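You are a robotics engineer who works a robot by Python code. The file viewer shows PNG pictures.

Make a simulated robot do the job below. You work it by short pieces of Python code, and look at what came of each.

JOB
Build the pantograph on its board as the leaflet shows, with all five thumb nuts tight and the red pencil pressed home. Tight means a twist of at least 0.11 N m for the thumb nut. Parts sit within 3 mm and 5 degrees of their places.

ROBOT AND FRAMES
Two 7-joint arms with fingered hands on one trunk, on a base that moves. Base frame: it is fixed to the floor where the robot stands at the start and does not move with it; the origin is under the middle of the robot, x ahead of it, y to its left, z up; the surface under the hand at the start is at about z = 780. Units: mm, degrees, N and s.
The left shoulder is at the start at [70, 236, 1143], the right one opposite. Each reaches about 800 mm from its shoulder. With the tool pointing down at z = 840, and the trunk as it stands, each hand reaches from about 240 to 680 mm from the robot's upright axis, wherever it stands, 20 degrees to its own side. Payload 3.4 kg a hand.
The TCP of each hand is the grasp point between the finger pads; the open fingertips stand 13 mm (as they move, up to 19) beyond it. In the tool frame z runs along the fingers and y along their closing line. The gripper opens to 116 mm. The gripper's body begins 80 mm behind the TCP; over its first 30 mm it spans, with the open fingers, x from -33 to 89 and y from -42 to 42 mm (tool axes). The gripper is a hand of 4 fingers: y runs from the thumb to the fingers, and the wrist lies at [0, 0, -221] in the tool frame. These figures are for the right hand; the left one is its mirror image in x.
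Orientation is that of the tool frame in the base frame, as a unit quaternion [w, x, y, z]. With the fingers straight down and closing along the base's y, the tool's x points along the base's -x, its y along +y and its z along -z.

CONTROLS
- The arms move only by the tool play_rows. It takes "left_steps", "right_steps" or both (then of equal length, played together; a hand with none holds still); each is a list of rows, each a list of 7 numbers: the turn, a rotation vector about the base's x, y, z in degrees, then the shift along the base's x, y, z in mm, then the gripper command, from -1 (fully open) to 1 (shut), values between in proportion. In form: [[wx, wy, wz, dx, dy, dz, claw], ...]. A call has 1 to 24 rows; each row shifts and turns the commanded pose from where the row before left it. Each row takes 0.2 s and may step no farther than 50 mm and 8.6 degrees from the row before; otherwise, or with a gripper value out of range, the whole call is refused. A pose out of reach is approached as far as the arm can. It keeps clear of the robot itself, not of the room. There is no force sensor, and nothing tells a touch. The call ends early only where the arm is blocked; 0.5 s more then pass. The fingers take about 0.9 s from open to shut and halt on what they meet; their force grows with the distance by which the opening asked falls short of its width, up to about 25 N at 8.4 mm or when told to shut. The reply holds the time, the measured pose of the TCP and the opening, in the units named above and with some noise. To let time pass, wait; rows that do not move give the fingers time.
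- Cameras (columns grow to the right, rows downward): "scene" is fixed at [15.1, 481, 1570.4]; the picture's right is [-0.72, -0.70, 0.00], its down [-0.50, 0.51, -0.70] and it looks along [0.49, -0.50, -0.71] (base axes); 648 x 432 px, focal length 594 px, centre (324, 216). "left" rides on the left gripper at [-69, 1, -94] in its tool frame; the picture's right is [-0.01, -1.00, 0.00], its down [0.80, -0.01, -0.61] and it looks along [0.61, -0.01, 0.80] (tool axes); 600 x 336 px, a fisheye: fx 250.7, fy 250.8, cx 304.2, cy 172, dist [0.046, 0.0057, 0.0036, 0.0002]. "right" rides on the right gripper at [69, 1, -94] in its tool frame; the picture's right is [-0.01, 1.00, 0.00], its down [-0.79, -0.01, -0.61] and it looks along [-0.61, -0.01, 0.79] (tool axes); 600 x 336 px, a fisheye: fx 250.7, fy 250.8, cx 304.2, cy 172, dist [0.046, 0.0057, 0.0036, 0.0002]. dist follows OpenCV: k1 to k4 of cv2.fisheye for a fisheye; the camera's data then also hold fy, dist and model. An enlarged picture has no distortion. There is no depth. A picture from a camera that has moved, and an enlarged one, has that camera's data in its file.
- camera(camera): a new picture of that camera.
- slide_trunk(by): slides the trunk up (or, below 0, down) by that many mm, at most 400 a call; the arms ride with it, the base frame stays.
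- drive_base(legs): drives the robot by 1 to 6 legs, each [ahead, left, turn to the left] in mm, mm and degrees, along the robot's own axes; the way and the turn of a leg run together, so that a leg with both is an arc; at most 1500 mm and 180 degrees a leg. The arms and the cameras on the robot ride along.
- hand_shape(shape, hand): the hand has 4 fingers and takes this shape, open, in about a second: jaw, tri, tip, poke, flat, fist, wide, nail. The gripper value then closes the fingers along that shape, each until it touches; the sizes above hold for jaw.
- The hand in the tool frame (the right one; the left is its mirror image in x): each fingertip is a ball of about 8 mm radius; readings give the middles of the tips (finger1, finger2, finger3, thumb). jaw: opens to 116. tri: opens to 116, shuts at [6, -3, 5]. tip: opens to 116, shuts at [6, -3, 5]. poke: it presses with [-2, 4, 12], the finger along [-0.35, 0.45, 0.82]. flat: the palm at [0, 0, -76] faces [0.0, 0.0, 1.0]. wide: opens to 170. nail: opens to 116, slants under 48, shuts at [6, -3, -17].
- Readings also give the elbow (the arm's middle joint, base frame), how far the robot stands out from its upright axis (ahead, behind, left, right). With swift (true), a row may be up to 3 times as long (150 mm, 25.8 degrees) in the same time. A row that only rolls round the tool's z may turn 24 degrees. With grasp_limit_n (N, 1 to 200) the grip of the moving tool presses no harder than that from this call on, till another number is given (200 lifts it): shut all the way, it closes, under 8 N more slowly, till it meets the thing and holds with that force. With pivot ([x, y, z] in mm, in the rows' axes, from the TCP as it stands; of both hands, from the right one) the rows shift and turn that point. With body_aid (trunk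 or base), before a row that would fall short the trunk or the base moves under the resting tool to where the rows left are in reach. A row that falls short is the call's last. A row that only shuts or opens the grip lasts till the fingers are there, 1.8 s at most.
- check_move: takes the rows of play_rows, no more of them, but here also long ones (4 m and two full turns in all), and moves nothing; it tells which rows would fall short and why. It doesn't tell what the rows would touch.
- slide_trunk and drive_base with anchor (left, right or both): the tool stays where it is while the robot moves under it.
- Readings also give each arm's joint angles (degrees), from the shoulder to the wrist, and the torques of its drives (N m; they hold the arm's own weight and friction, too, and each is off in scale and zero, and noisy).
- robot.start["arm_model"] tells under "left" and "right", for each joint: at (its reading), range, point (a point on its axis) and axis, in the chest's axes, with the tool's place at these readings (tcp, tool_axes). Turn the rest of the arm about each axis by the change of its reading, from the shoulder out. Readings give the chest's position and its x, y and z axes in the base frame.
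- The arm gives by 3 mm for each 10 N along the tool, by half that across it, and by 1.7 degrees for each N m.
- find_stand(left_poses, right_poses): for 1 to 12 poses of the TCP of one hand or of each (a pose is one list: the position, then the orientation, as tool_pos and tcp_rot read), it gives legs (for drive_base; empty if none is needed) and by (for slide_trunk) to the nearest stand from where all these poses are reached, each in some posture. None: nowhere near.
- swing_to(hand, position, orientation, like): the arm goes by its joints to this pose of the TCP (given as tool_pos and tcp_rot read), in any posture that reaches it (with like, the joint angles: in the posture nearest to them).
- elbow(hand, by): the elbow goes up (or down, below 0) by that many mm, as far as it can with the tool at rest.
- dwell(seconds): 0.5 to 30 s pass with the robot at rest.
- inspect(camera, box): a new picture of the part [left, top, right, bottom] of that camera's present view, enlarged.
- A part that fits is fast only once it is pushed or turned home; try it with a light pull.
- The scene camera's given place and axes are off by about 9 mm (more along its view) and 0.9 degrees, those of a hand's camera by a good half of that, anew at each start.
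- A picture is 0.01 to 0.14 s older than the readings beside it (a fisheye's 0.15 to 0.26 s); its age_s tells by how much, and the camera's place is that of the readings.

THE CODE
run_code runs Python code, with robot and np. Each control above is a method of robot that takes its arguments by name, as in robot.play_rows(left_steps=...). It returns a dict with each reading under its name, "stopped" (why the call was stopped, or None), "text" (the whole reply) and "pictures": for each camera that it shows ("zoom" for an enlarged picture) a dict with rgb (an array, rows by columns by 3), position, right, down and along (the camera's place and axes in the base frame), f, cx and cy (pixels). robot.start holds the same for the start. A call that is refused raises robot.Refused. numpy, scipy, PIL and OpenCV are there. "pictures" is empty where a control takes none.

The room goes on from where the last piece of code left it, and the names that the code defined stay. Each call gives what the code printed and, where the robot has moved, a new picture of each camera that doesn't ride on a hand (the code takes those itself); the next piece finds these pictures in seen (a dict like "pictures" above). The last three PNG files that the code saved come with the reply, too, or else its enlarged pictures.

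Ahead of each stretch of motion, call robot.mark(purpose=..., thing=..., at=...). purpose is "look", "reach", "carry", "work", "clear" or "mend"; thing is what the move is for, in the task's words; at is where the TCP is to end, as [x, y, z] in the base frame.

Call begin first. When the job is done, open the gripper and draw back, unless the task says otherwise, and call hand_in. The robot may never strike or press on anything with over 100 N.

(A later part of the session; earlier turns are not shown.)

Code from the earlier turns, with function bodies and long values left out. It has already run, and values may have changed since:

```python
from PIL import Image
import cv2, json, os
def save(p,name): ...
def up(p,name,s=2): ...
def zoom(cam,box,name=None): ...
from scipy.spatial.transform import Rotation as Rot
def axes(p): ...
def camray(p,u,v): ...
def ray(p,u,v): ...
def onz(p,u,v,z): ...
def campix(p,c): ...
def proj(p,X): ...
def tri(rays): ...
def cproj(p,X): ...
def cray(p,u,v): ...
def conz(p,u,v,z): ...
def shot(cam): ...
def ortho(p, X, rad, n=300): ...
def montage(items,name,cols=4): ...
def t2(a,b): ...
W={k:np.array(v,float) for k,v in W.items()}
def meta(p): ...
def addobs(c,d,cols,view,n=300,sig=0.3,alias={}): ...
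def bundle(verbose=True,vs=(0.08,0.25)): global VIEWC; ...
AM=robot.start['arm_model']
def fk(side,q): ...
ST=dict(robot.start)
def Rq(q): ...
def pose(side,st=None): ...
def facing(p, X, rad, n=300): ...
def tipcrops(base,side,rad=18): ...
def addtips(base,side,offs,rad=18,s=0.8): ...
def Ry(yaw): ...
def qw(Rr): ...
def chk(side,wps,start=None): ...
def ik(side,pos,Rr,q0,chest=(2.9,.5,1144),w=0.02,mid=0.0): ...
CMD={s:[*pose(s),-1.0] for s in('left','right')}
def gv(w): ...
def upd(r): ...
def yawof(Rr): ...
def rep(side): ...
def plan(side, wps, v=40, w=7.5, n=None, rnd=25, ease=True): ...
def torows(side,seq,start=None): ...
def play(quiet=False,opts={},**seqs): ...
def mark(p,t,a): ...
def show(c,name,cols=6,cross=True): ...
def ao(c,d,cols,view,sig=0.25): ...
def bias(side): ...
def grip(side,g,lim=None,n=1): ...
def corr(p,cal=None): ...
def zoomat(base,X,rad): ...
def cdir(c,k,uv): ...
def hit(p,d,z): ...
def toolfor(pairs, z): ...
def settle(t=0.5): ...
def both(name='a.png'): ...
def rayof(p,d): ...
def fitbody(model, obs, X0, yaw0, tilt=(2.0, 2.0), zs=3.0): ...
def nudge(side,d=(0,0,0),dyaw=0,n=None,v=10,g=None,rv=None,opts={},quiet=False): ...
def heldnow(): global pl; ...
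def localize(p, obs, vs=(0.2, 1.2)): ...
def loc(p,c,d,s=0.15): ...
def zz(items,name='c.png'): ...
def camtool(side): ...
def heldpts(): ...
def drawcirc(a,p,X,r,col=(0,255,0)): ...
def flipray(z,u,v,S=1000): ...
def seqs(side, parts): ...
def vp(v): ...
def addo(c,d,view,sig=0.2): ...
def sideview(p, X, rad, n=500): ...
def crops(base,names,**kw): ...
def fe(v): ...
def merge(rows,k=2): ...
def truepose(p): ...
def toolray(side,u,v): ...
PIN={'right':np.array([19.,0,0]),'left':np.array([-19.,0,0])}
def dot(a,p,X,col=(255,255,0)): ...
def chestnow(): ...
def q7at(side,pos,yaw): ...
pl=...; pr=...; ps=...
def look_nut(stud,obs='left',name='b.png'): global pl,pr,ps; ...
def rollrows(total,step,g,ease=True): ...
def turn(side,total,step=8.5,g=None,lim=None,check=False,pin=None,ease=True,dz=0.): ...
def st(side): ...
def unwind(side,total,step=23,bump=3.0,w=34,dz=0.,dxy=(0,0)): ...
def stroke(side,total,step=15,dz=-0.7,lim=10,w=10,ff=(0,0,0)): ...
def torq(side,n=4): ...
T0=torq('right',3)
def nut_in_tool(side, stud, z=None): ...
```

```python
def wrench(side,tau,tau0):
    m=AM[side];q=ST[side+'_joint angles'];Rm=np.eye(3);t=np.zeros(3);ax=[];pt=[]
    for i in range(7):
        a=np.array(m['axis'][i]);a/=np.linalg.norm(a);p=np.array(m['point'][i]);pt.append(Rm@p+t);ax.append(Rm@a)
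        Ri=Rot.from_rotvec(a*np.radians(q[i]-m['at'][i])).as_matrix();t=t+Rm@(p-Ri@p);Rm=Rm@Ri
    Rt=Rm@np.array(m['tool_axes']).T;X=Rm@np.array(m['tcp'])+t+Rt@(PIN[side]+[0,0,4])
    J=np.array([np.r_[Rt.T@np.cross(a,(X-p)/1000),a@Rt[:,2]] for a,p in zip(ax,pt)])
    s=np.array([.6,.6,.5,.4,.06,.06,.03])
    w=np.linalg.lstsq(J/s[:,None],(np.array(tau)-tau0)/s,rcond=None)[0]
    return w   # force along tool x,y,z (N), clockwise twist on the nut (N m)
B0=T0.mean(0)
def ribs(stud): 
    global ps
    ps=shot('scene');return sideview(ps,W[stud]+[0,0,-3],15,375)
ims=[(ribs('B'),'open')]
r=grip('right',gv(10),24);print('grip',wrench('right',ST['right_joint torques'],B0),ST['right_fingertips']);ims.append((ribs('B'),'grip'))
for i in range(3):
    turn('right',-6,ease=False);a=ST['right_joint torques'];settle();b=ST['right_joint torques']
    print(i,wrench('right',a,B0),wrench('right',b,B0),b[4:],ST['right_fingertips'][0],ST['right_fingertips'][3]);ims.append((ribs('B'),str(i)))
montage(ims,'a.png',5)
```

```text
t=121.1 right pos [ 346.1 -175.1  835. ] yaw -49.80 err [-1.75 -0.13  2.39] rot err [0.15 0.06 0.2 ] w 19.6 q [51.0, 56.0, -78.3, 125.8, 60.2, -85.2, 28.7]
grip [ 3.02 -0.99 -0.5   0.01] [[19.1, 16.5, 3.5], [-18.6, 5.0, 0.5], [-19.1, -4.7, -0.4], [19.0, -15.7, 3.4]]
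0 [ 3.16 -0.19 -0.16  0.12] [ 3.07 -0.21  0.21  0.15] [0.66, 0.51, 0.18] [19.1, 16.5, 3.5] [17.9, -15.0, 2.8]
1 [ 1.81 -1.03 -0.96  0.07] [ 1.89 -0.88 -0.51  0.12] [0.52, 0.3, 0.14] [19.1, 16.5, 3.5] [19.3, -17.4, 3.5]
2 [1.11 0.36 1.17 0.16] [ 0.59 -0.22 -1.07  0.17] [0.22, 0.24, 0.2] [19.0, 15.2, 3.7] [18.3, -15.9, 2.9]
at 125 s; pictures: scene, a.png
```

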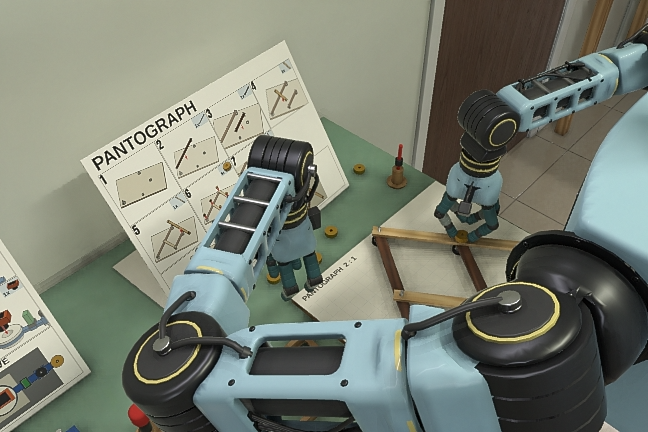

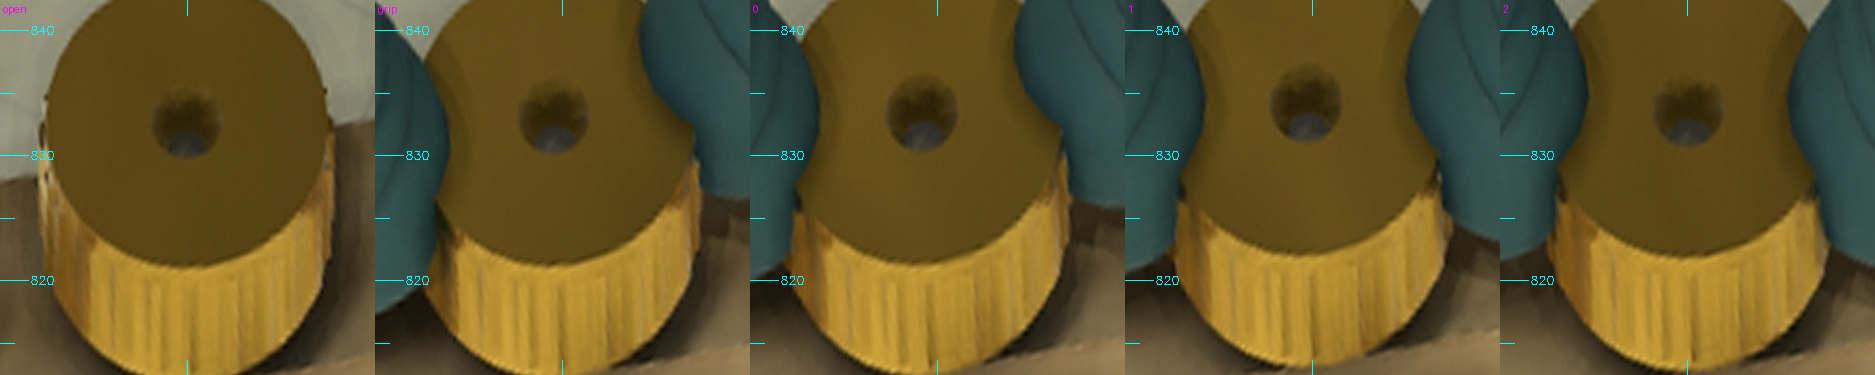

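```python
def band(im):
    g=im.astype(float);m=(g[60:190,110:270].sum(2));
    # hole = dark blob against the top face
    top=np.median(g[170:200,150:220].reshape(-1,3),0);dd=np.abs(g[50:180,120:250]-top).sum(2)>28
    n,lab,stt,cen=cv2.connectedComponentsWithStats(cv2.morphologyEx(dd.astype(np.uint8),cv2.MORPH_OPEN,np.ones((3,3))))
    k=1+np.argmax(stt[1:,4]);cx=120+stt[k,0]+stt[k,2]/2;cy=50+stt[k,1]+stt[k,3]-36
    th=np.radians(np.linspace(-50,50,400));hh=np.linspace(15,95,60)
    U=cx+146*np.sin(th)[None,:]+0*hh[:,None];V=cy+146*np.cos(th)[None,:]+hh[:,None]
    return cv2.remap(im,U.astype(np.float32),V.astype(np.float32),cv2.INTER_LINEAR)
for i in range(3,6):
    turn('right',-7,ease=False);a=ST['right_joint torques'];settle();b=ST['right_joint torques']
    print(i,wrench('right',a,B0),wrench('right',b,B0),b[4:],ST['right_fingertips'][0],ST['right_fingertips'][3]);ims.append((ribs('B'),str(i)))
    if abs(wrench('right',b,B0)[0])>7 or wrench('right',b,B0)[3]>0.26: break
bs=np.vstack([np.vstack([band(a),np.zeros((4,400,3),np.uint8)]) for a,_ in ims])
Image.fromarray(bs).resize((1000,int(bs.shape[0]*1.5))).save('a.png')
look_nut('B')
```

```text
3 [-0.13 -0.11 -0.59  0.23] [ 0.3  -0.67 -0.93  0.19] [0.25, 0.15, 0.21] [19.0, 15.2, 3.7] [18.3, -15.9, 2.9]
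4 [ 0.84 -0.44 -0.03  0.34] [ 1.1  -0.32 -1.5   0.23] [0.27, 0.37, 0.26] [19.0, 15.2, 3.7] [16.5, -16.2, 2.6]
5 [-0.08  0.08 -0.51  0.03] [ 0.33 -0.03  0.81  0.03] [0.09, 0.22, 0.06] [18.4, 14.8, 4.3] [18.5, -16.6, 4.3]
at 129 s; pictures: scene, a.png, b.png
```

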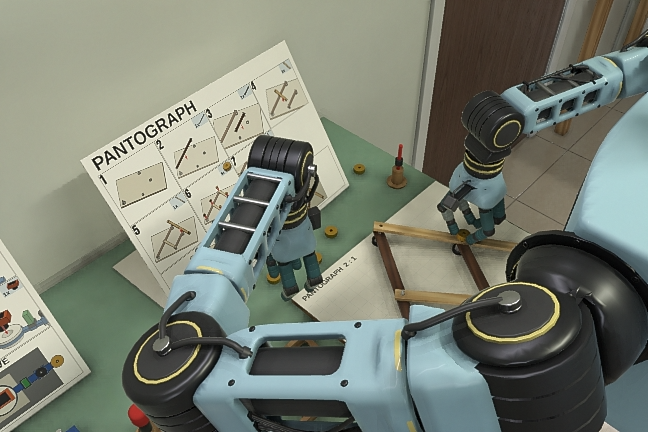

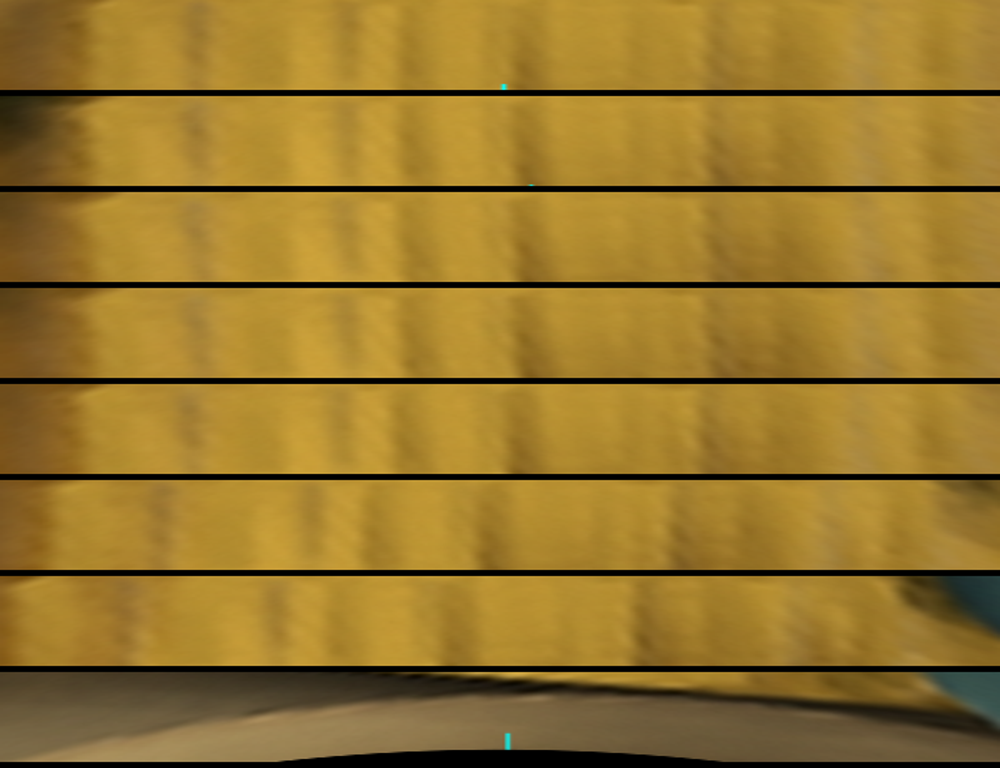

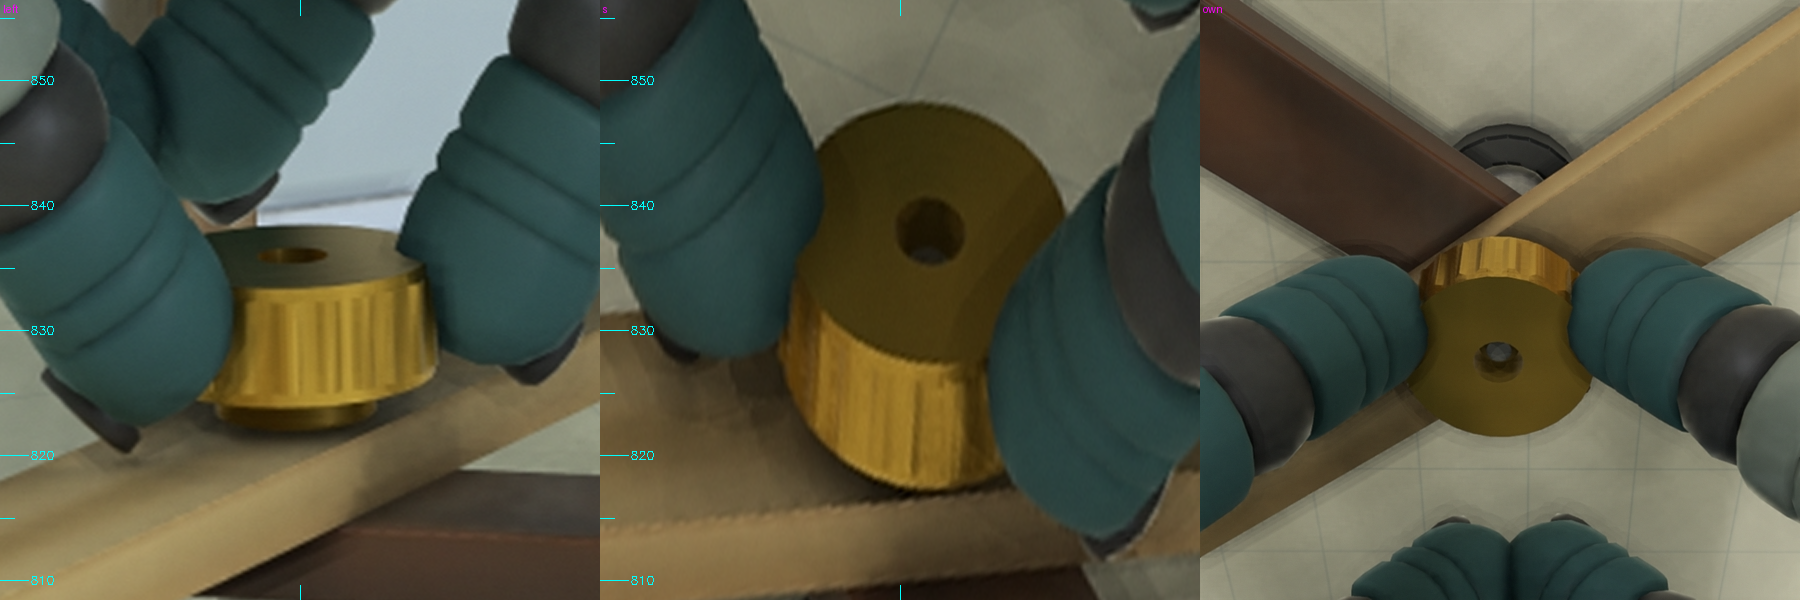

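```python
both()
ps=shot('scene')
zz([(ps,W['A']+[0,0,-12],30),(ps,W['M']+[0,0,-12],30)],'b.png')
montage([(sideview(pl,W['A']+[0,0,-15],30,600),'A'),(sideview(pl,W['B']+[0,0,-15],30,600),'B'),(sideview(pl,W['M']+[0,0,-15],30,600),'M')],'c.png',3)
```

```text
at 129 s; pictures: a.png, b.png, c.png
```

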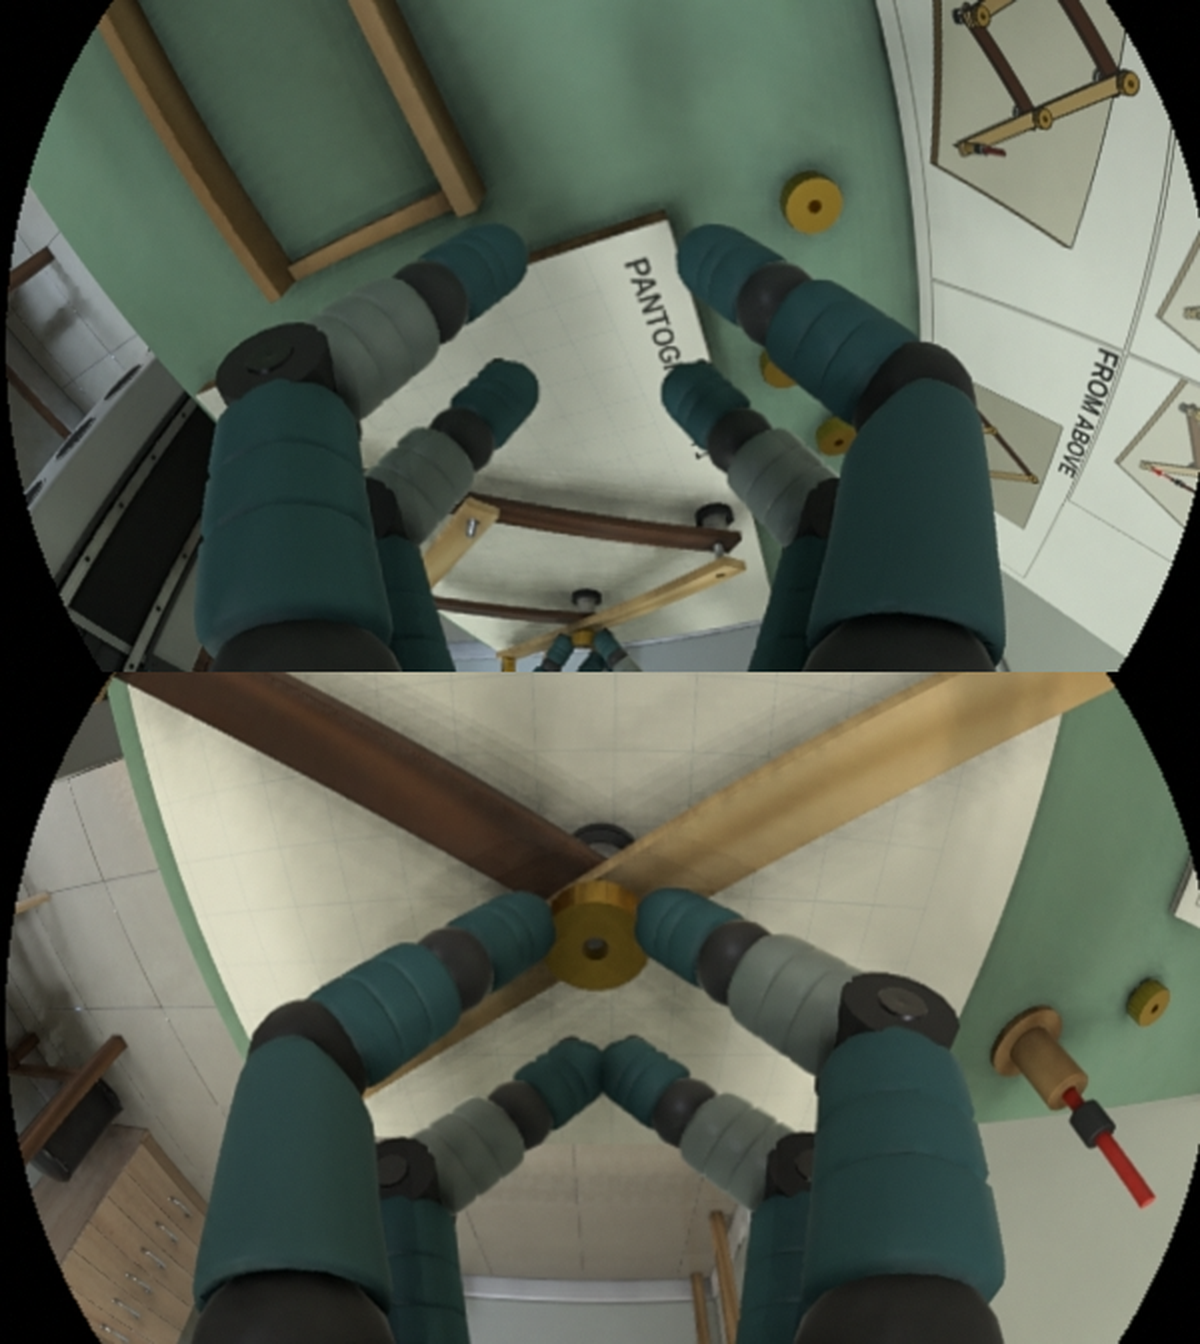

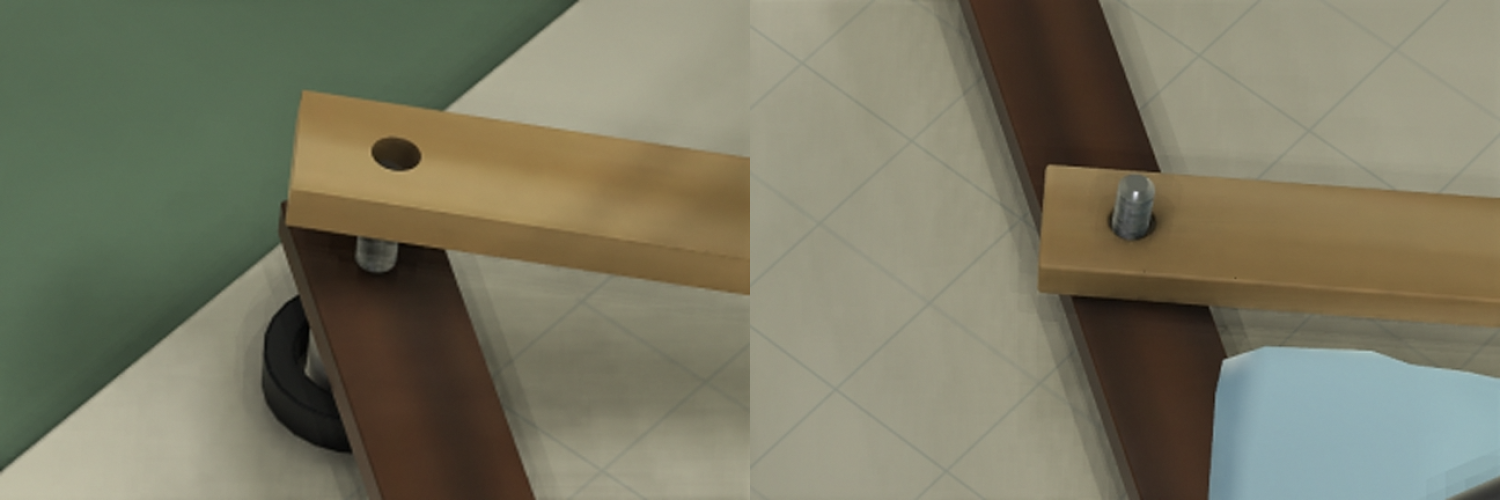

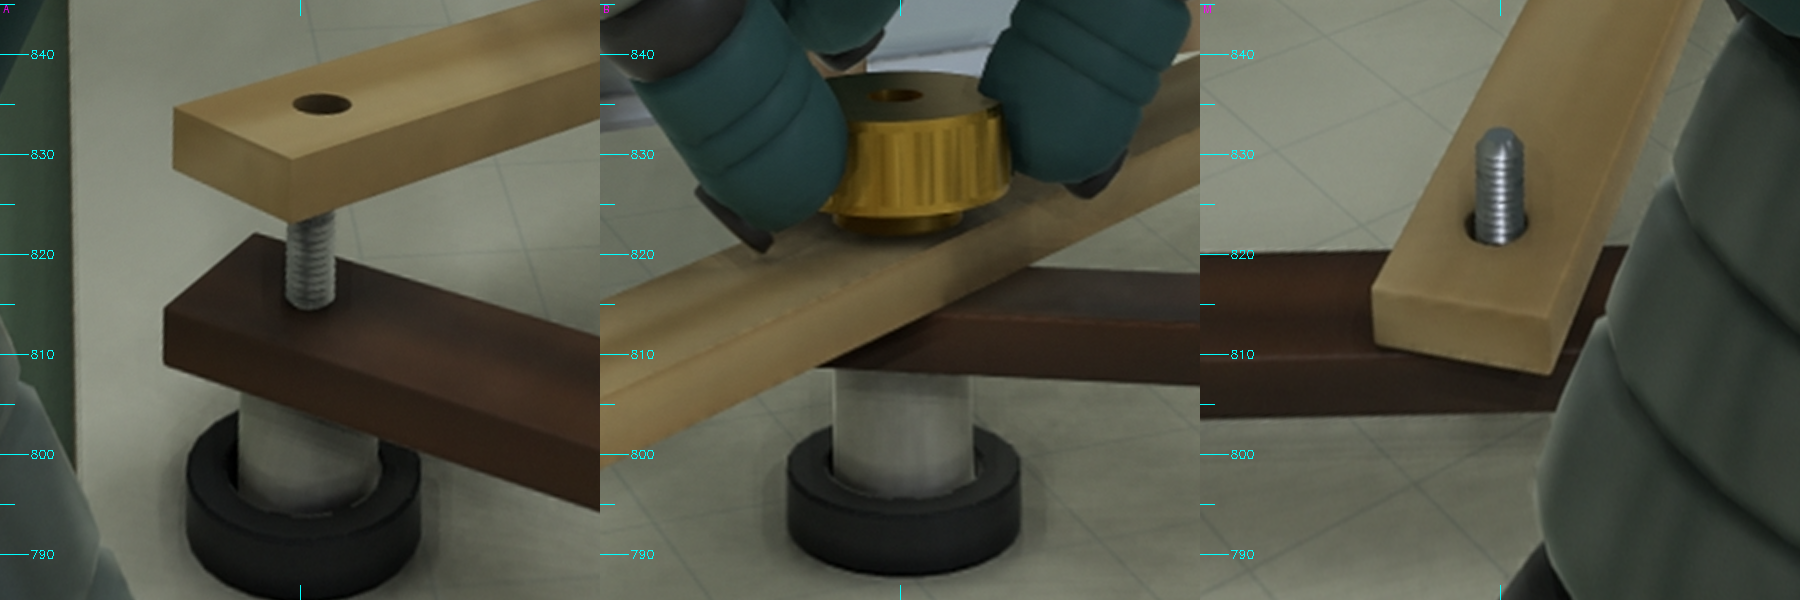

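```python
pts=dict(W);pts['hole']=W['A']+[-1,0,4.5];pts['Abase']=W['A']+[0,0,-16];pts['nut']=W['B']+[-1,-2,5.5];pts['Sx']=W['S']+[0,0,-8]
cl=crops(pl,['hole','Abase','nut','M','n1','cFL','n3','Sx'],pts=pts);cs=crops(ps,['hole','Abase','nut','M','T'],pts=pts);cr=crops(pr,['nut','n5','pen','cFR'],pts=pts)
show({**cl,**{'s'+k:v for k,v in cs.items()},**{'r'+k:v for k,v in cr.items()}},'a.png',6)
print(cproj(pr,W['T']),cproj(pr,W['A']),cproj(pl,W['T']),cproj(ps,W['T']))
z=zoom('right',[0,0,200,120],'b.png')
```

```text
[ 38.51 -19.18] [564.09 -19.73] [197.66 304.77] [494.39 301.76]
at 129 s; pictures: a.png, b.png
```

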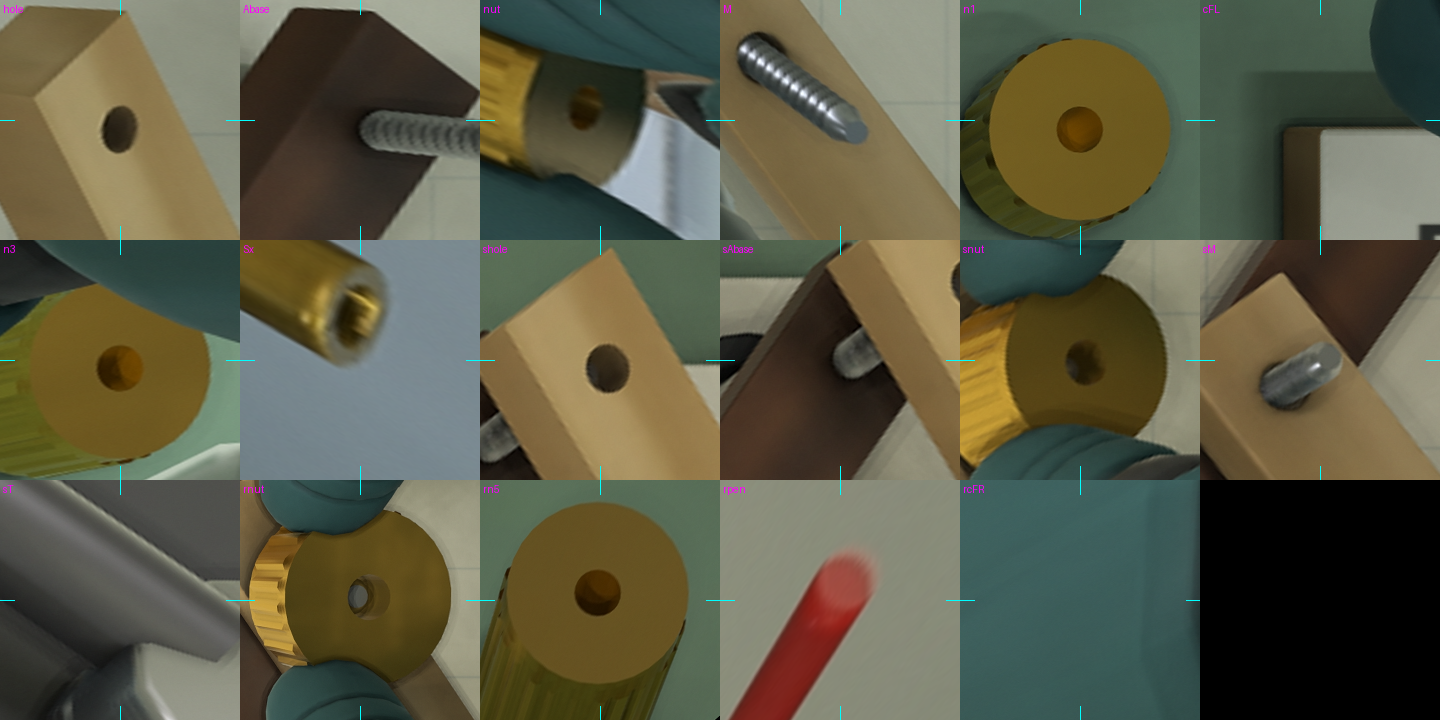

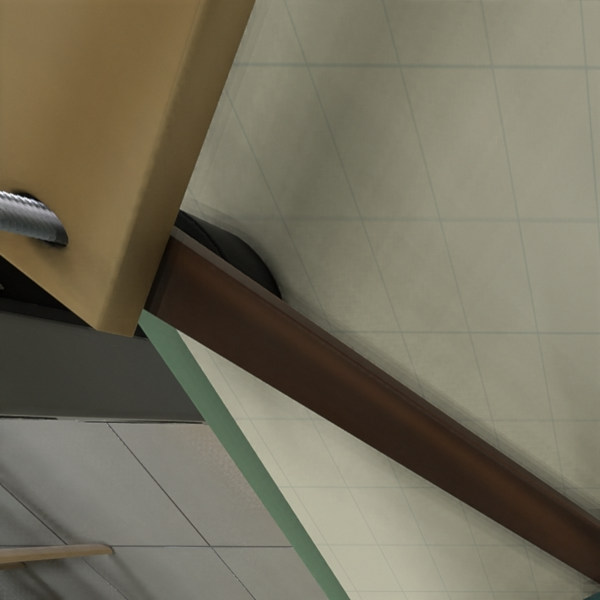

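```python
loc(pl,cl,dict(n1=(1079.5,129.5),cFL=(1320,129),n3=(120,368)))
loc(pr,cr,dict(n5=(597.5,592.5),pen=(848,579)),s=.2)
def T3(*a):
    X,e=tri([rayof(p,cdir(c,k,uv)) for p,c,k,uv in a]);print(a[0][2],X,np.round(e,2));return X
hole=T3((pl,cl,'hole',(119.5,129)),(ps,cs,'hole',(608,368)))
nutB=T3((pl,cl,'nut',(585,107)),(ps,cs,'nut',(1085,362)),(pr,cr,'nut',(369,597)))
Mn=T3((pl,cl,'M',(856,131)),(ps,cs,'M',(1326,356)))
Ab=T3((pl,cl,'Abase',(381,131)),(ps,cs,'Abase',(853,360)))
print(W['A'],W['B'],W['M'])
t,Rt=truepose(pr);print('nut in tool',Rt.inv().apply(nutB-t))
best=None
for box in([20,0,140,70],[40,0,160,80],[60,0,180,100],[0,0,300,150]):
    try:
        z=zoom('right',box);z['cam']='right';z['vc']=pr['vc'];print(box,z['f'],cproj(z,W['T']),cproj(z,W['ringT']))
        if best is None: best=z
    except robot.Refused as e: print(box,e)
save(best,'a.png')
mid=(W['T']*.7+W['B']*.3)+[0,0,-10]
montage([(sideview(pl,mid,50,700),'left'),(sideview(pl,(W['T']*.45+W['M']*.55),50,700),'left')],'b.png',2)
```

```text
view [ 0.06  0.02  0.06  0.93 -0.13 -0.22] res [0.04 0.01 0.02]
view [ 0.03 -0.01  0.07  0.09 -0.05  0.77] res [0.05 0.07]
hole [445.29 -82.44 833.84] [0.01 0.01]
nut [ 331.48 -165.05  833.94] [0.19 0.01 0.19]
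M [331.81  -0.74 830.88] [0.18 0.18]
Abase [446.37 -81.84 814.98] [0.04 0.04]
[446.67 -80.63 830.38] [ 331.89 -160.71  830.41] [331.39  -0.1  830.41]
right true [ 332.51 -179.85  835.93] true-cmd [-3.47 -0.44  3.33] [0.01 0.16 0.25] true-read [-1.29 -1.45  0.93]
nut in tool [14.82 -0.69  2.  ]
[20, 0, 140, 70] 362.9 [ 13.13 230.07] [224.72 306.53]
[40, 0, 160, 80] 348.6 [ 12.68 221.06] [215.93 294.52]
[60, 0, 180, 100] 544.4 [-249.86 -120.02] [67.55 -5.31]
[0, 0, 300, 150] 282.0 [ 10.16 178.74] [174.58 238.16]
at 129 s; pictures: a.png, b.png
```

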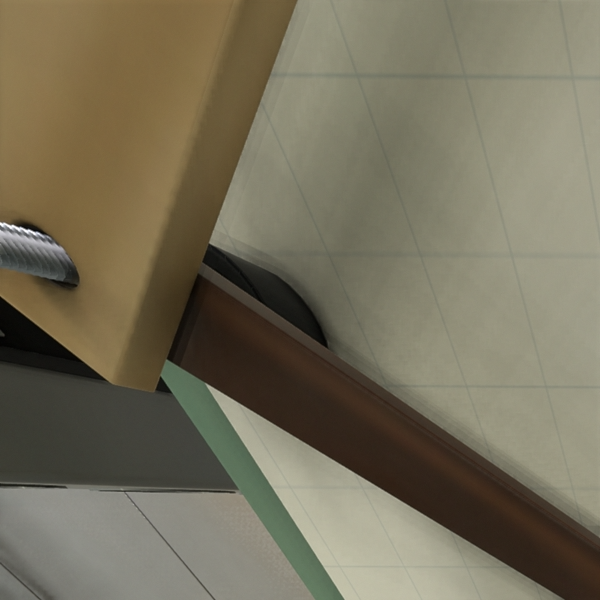

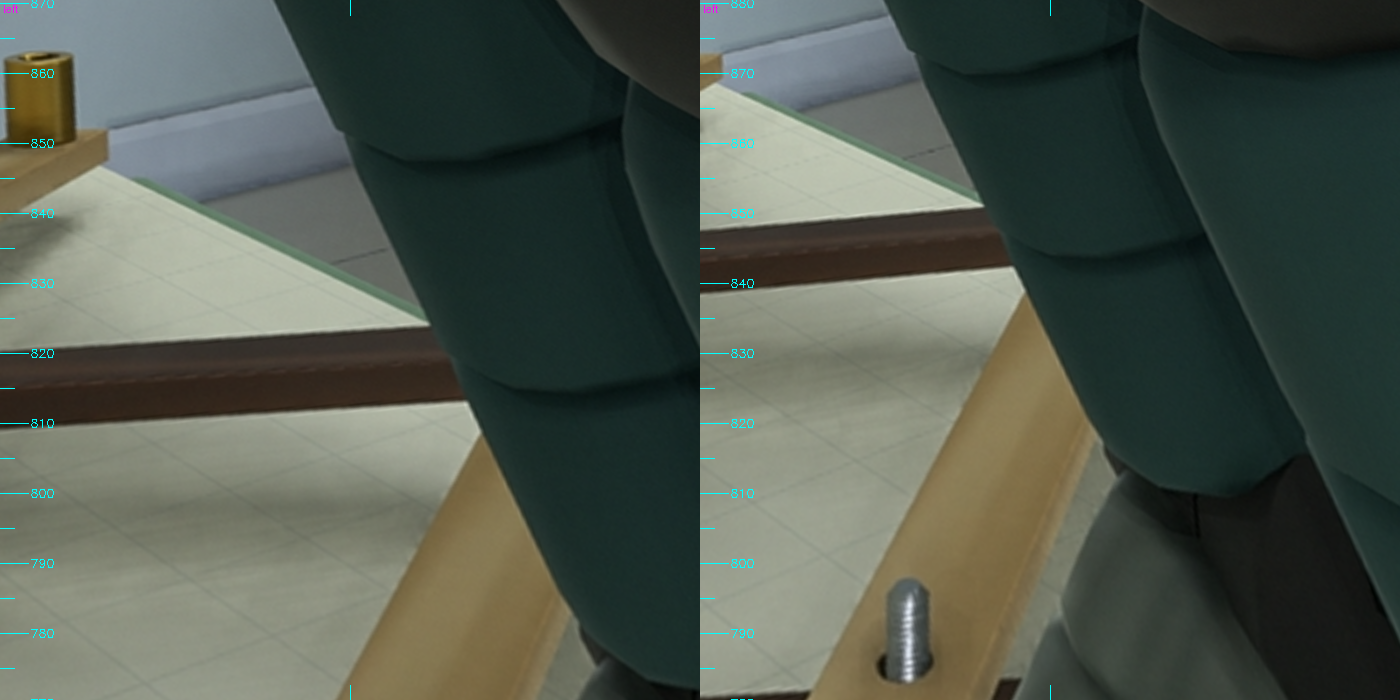

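```python
mark('mend','long light bar',pose('right')[0])
c=CMD['right']
play(right=[[c[0],c[1],gv(20)],[c[0],c[1],gv(34)]]);settle()
pl=shot('left');pr=shot('right');ps=shot('scene');both()
montage([(sideview(pl,W['A']+[0,0,-15],30,600),'A'),(sideview(pl,W['B']+[0,0,-15],30,600),'B'),(sideview(pl,mid,50,600),'M')],'c.png',3)
```

```text
t=129.8 right pos [ 333.9 -178.4  835.2] yaw -88.70 err [-2.07  1.01  2.59] rot err [-0.08  0.08  0.3 ] w 35.0 q [46.6, 57.4, -75.0, 128.3, 58.6, -86.5, 67.6]
at 130 s; pictures: scene, a.png, c.png
```

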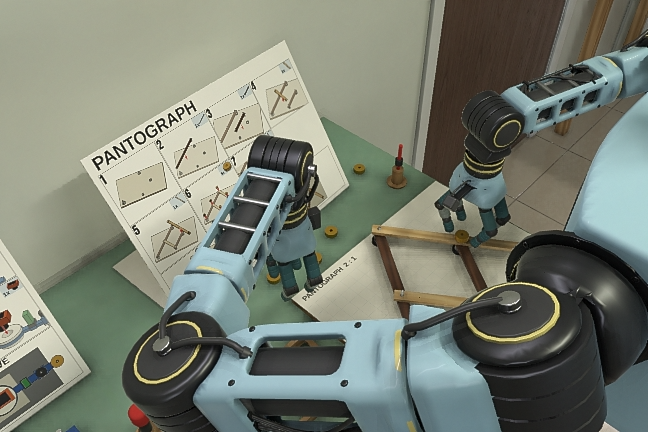

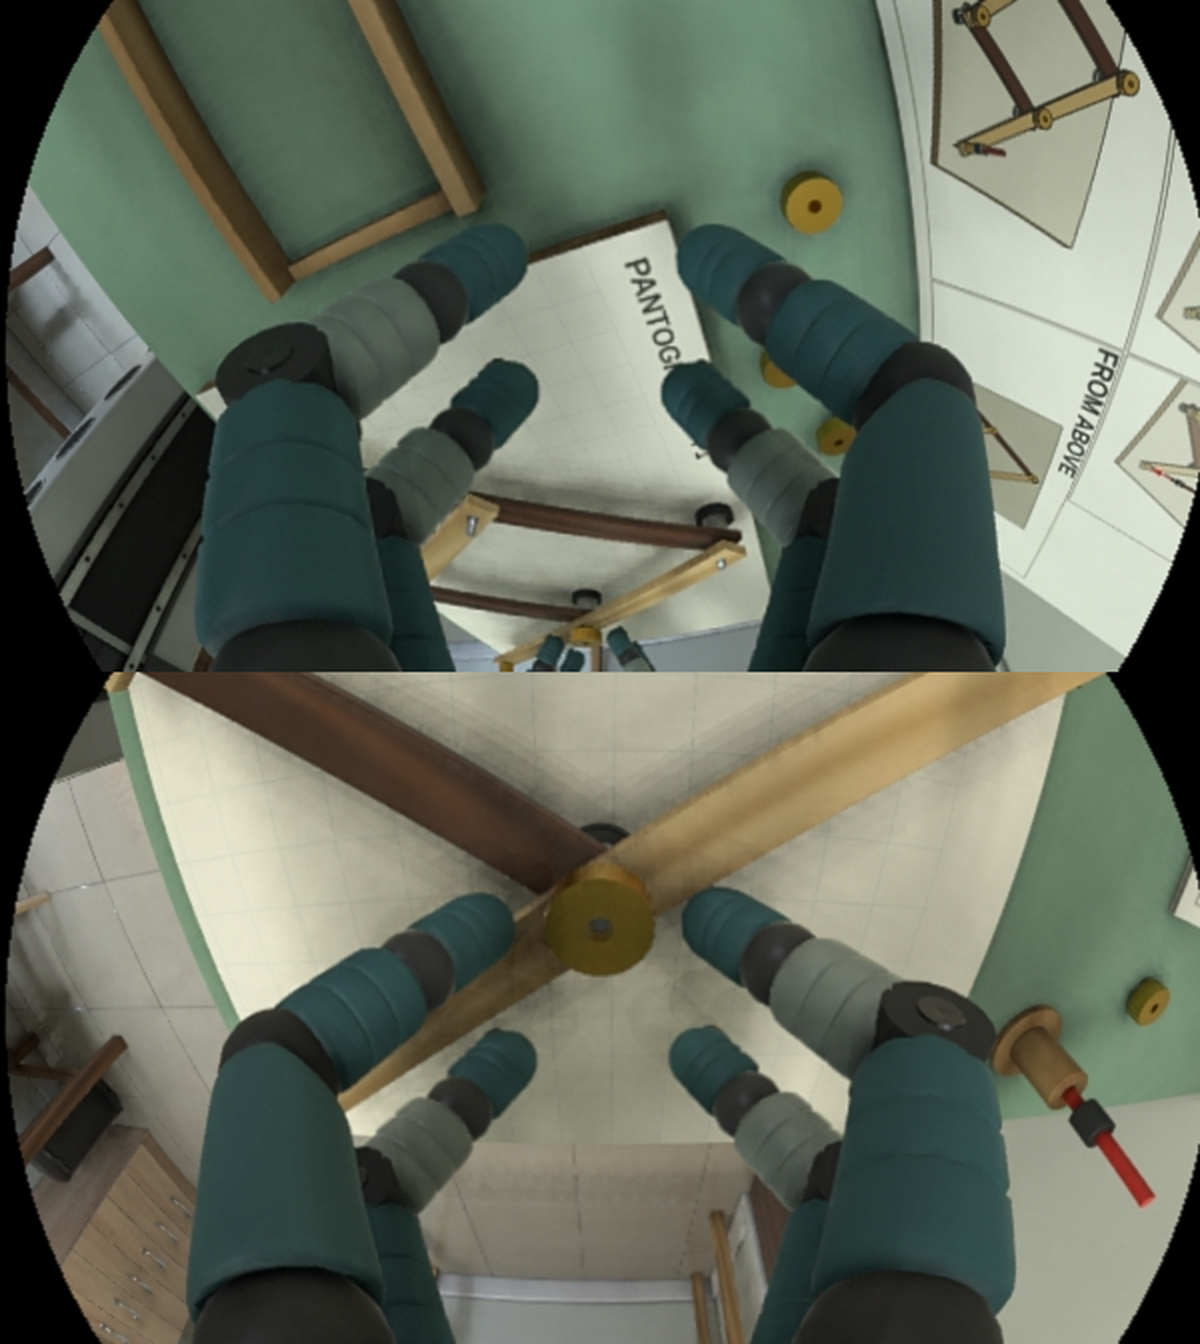

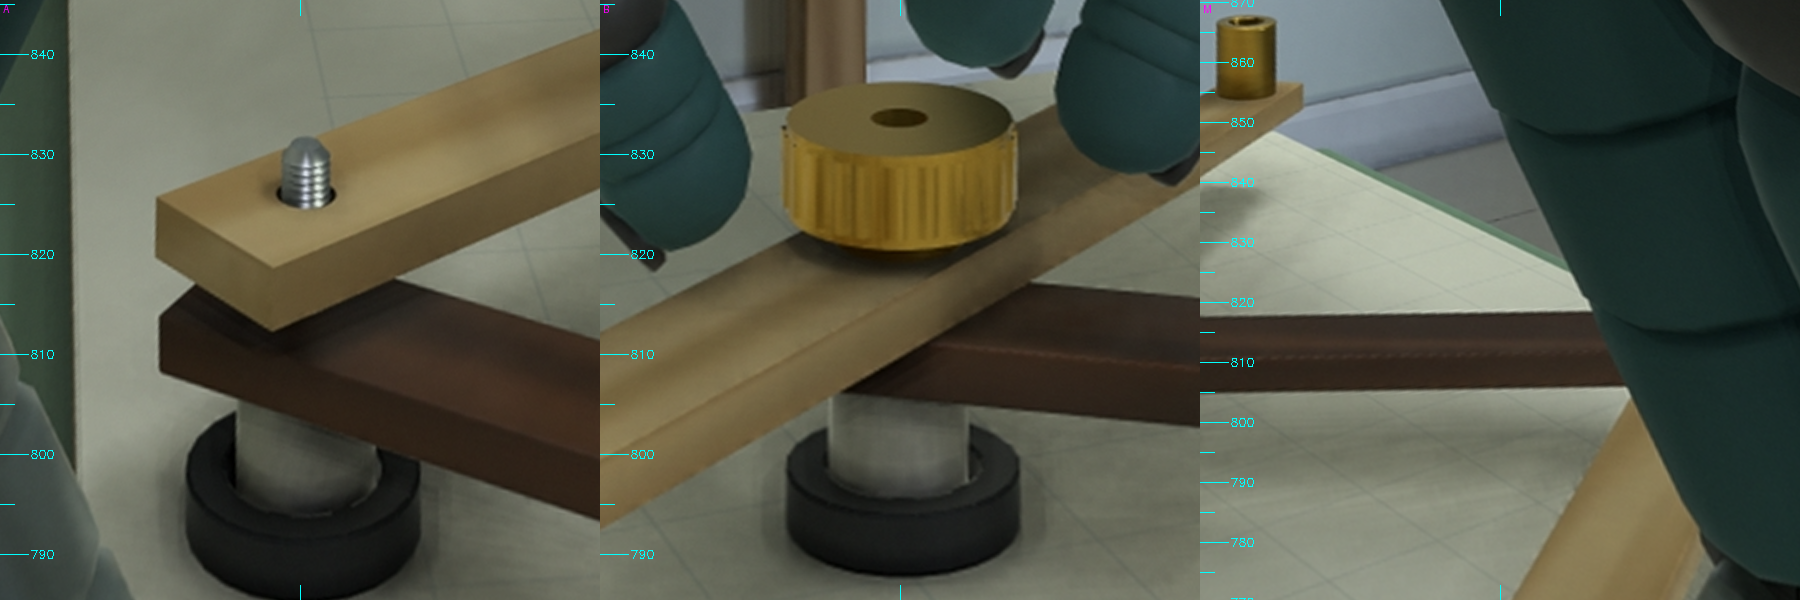

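```python
def pinpose(side,X,yaw,z): return np.r_[(np.asarray(X)-Ry(yaw).apply(PIN[side]))[:2],z]
c=CMD['right'][0];yw=100
b=np.array([-1.5,1.0,1.2]);tg=pinpose('right',W['n3'],yw,812)
mid_=(c+tg-b)/2;mid_[2]=868
s=plan('right',[(c+[0,0,30],None,None),(mid_,5,None),(np.r_[(tg-b)[:2],858],yw,None),(tg-b,yw,None)],v=24,w=12,rnd=14)
print(len(s),np.array([[*a[0],yawof(a[1])] for a in s]))
ck=robot.check_move(right_steps=torows('right',s))['text'];print(ck)
if ck.startswith('every'):
    mark('reach','thumb nut',tg)
    play(opts=dict(swift=True),right=s);settle();rep('right')
    pl=shot('left');pr=shot('right');ps=shot('scene');both()
    cr=crops(pr,['n3','n2','n1','cFL','A','M','P']);show(cr,'b.png',7)
```

```text
21 [[ 335.97 -179.41  844.28  -89.  ]
 [ 337.8  -177.93  861.76  -87.18]
 [ 349.07 -168.79  863.36  -75.99]
 [ 360.81 -159.26  864.02  -64.32]
 [ 372.56 -149.73  864.69  -52.64]
 [ 384.3  -140.2   865.36  -40.97]
 [ 396.05 -130.68  866.03  -29.3 ]
 [ 407.79 -121.15  866.7   -17.63]
 [ 419.54 -111.62  867.37   -5.96]
 [ 431.27 -102.1   867.81    5.71]
 [ 442.9   -92.67  866.7    17.39]
 [ 454.52  -83.24  865.47   29.06]
 [ 466.15  -73.82  864.24   40.73]
 [ 477.77  -64.39  863.01   52.4 ]
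 [ 489.39  -54.96  861.78   64.07]
 [ 501.01  -45.53  860.55   75.75]
 [ 512.63  -36.11  859.32   87.42]
 [ 523.64  -27.18  856.92   98.47]
 [ 525.16  -25.94  836.48  100.  ]
 [ 525.16  -25.94  818.97  100.  ]
 [ 525.16  -25.94  810.8   100.  ]]
every row is in reach
right fingertips at the last pose, as now bent (base frame): [[500.0, -50.0, 810.0], [494.0, -12.0, 809.0], [542.0, -3.0, 809.0], [549.0, -40.0, 810.0]]
t=135.7 right pos [521.4 -24.7 814.6] yaw 100.46 err [-3.76  1.24  3.8 ] rot err [0.16 0.01 0.46] w 35.3 q [68.8, 9.3, -88.5, 62.7, 72.0, -78.6, -135.5]
t=136.2 right pos [521.4 -24.9 814.7] yaw 100.46 err [-3.76  1.04  3.9 ] rot err [0.16 0.01 0.46] w 35.3 q [68.8, 9.4, -88.5, 62.8, 72.0, -78.6, -135.5]
at 136 s; pictures: scene, a.png, b.png
```

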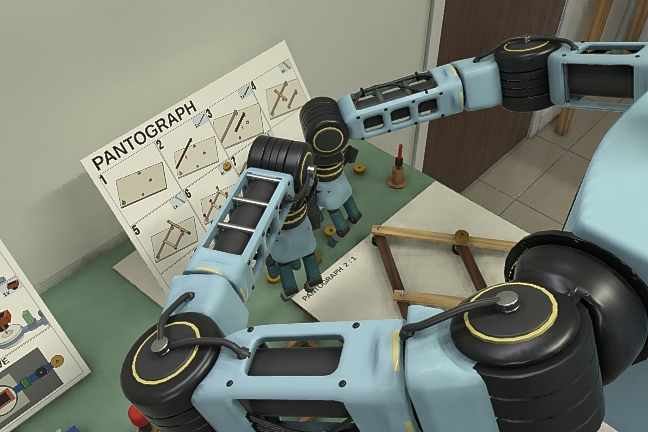

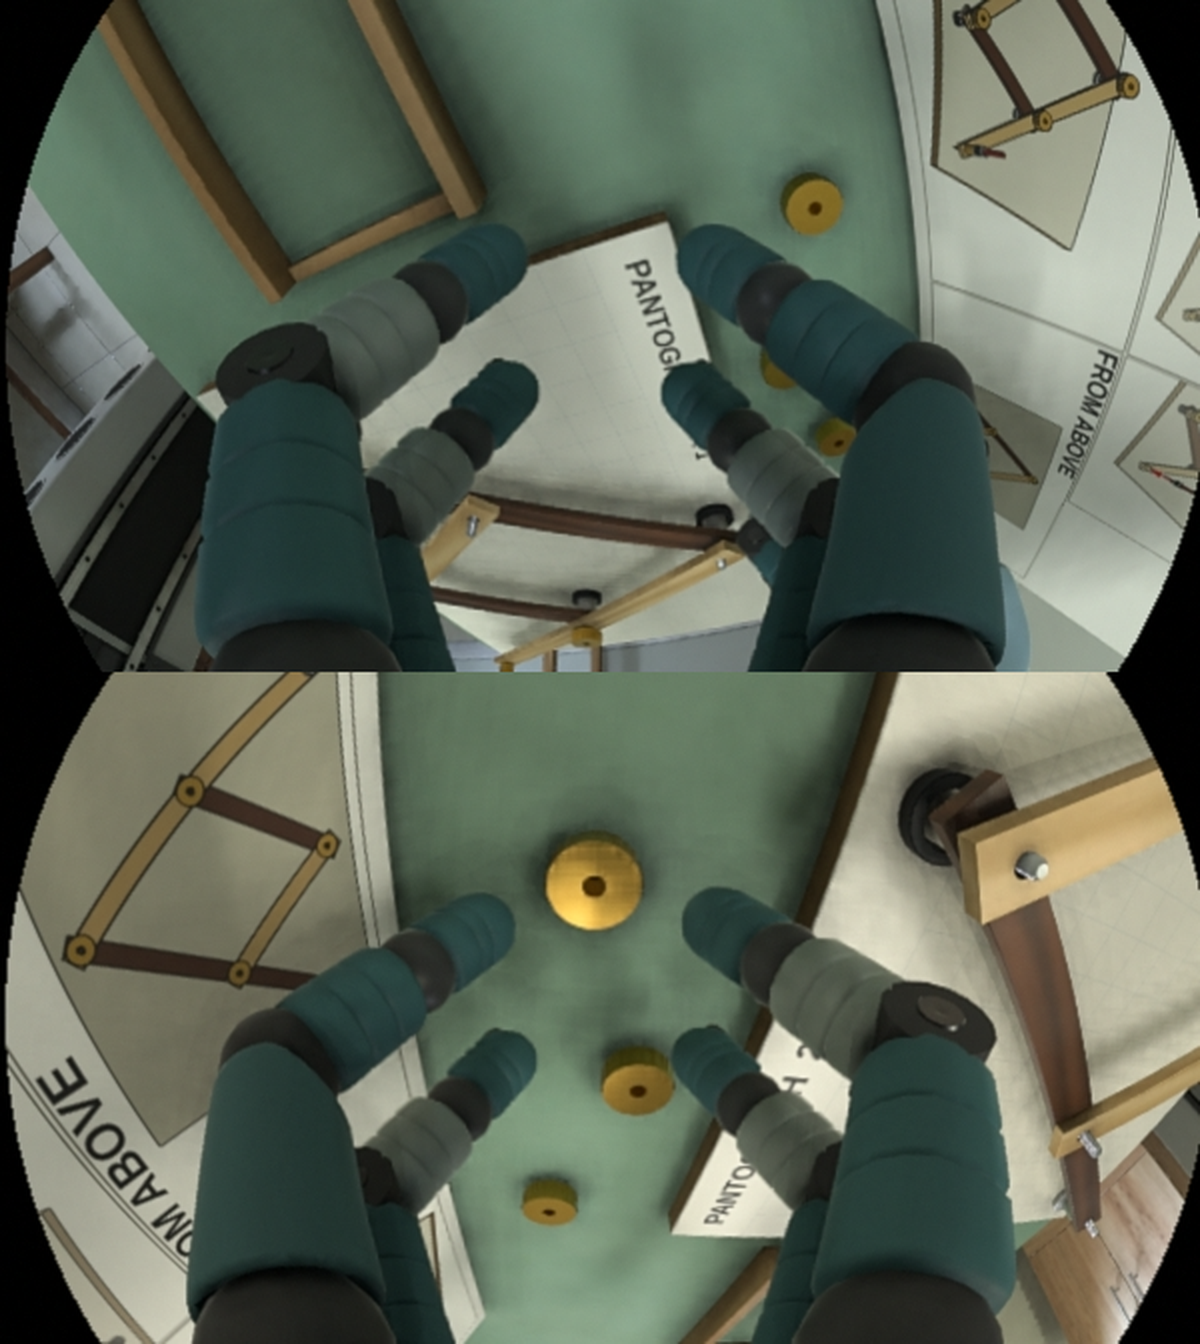

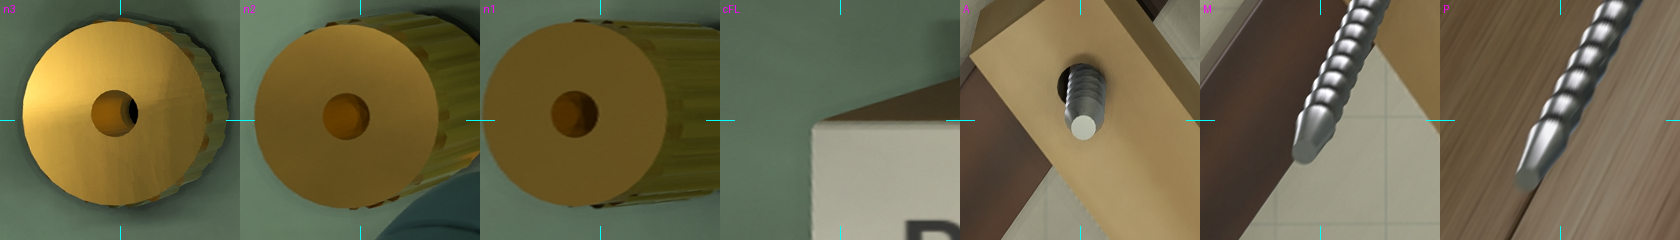

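```python
loc(pr,cr,dict(n3=(114.5,113.5),n2=(346,116),n1=(574.5,114),cFL=(812,121),P=(1526,181)),s=.12)
t,Rt=truepose(pr);print('nut in tool',Rt.inv().apply(W['n3']-t))
print('A',hit(pr,cdir(cr,'A',(1083,127.5)),830.4),'M',hit(pr,cdir(cr,'M',(1303,153)),830.4))
cs=crops(ps,['A','M']);cl=crops(pl,['A','M','n1','cFL']);show({**cs,**{'l'+k:v for k,v in cl.items()}},'b.png',6);crA=cr;prA=pr
def pick(side,X,t,Rt,zt=2.2,lim=10):
    want=np.asarray(X)-Rt.apply(PIN[side]+[0,0,zt]);d=want-t;c=CMD[side];print('d',d)
    mark('reach','thumb nut',want)
    s=seqs(side,[([(c[0]+d*[1,1,0.3],None,None)],dict(n=1)),([(c[0]+d,None,None)],dict(n=3))])
    play(quiet=True,**{side:s});grip(side,gv(10),lim);st(side)
pick('right',W['n3'],t,Rt)
pr=shot('right');Image.fromarray(nut_in_tool('right','A',z=2.2)).resize((700,700),Image.LANCZOS).save('a.png')
```

```text
view [ 0.12 -0.05  0.01  1.05 -0.61  1.42] res [0.09 0.03 0.01 0.11 0.06]
right true [521.82 -23.7  815.14] true-cmd [-3.34  2.24  4.34] [-0.04 -0.1   0.46] true-read [0.42 1.2  0.44]
nut in tool [20.53 -1.4  22.65]
A [446.56 -81.06 830.4 ] M [331.34  -0.01 830.4 ]
d [  1.69  -1.26 -20.44]
t=138.8 right pos [524.  -27.7 793.8] yaw 100.46 err [-2.85 -0.49  3.44] rot err [0.16 0.01 0.46] w 16.7 q [68.2, 8.5, -91.0, 59.8, 73.0, -75.5, -136.7]
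[[19.0, 16.2, 4.0], [-19.1, 5.4, 1.4], [-18.6, -6.5, 0.6], [17.7, -15.5, 4.2]] [12.72, -1.23, 5.25, 1.21, 0.02, 0.11, 0.05]
at 139 s; pictures: scene, b.png, a.png
```

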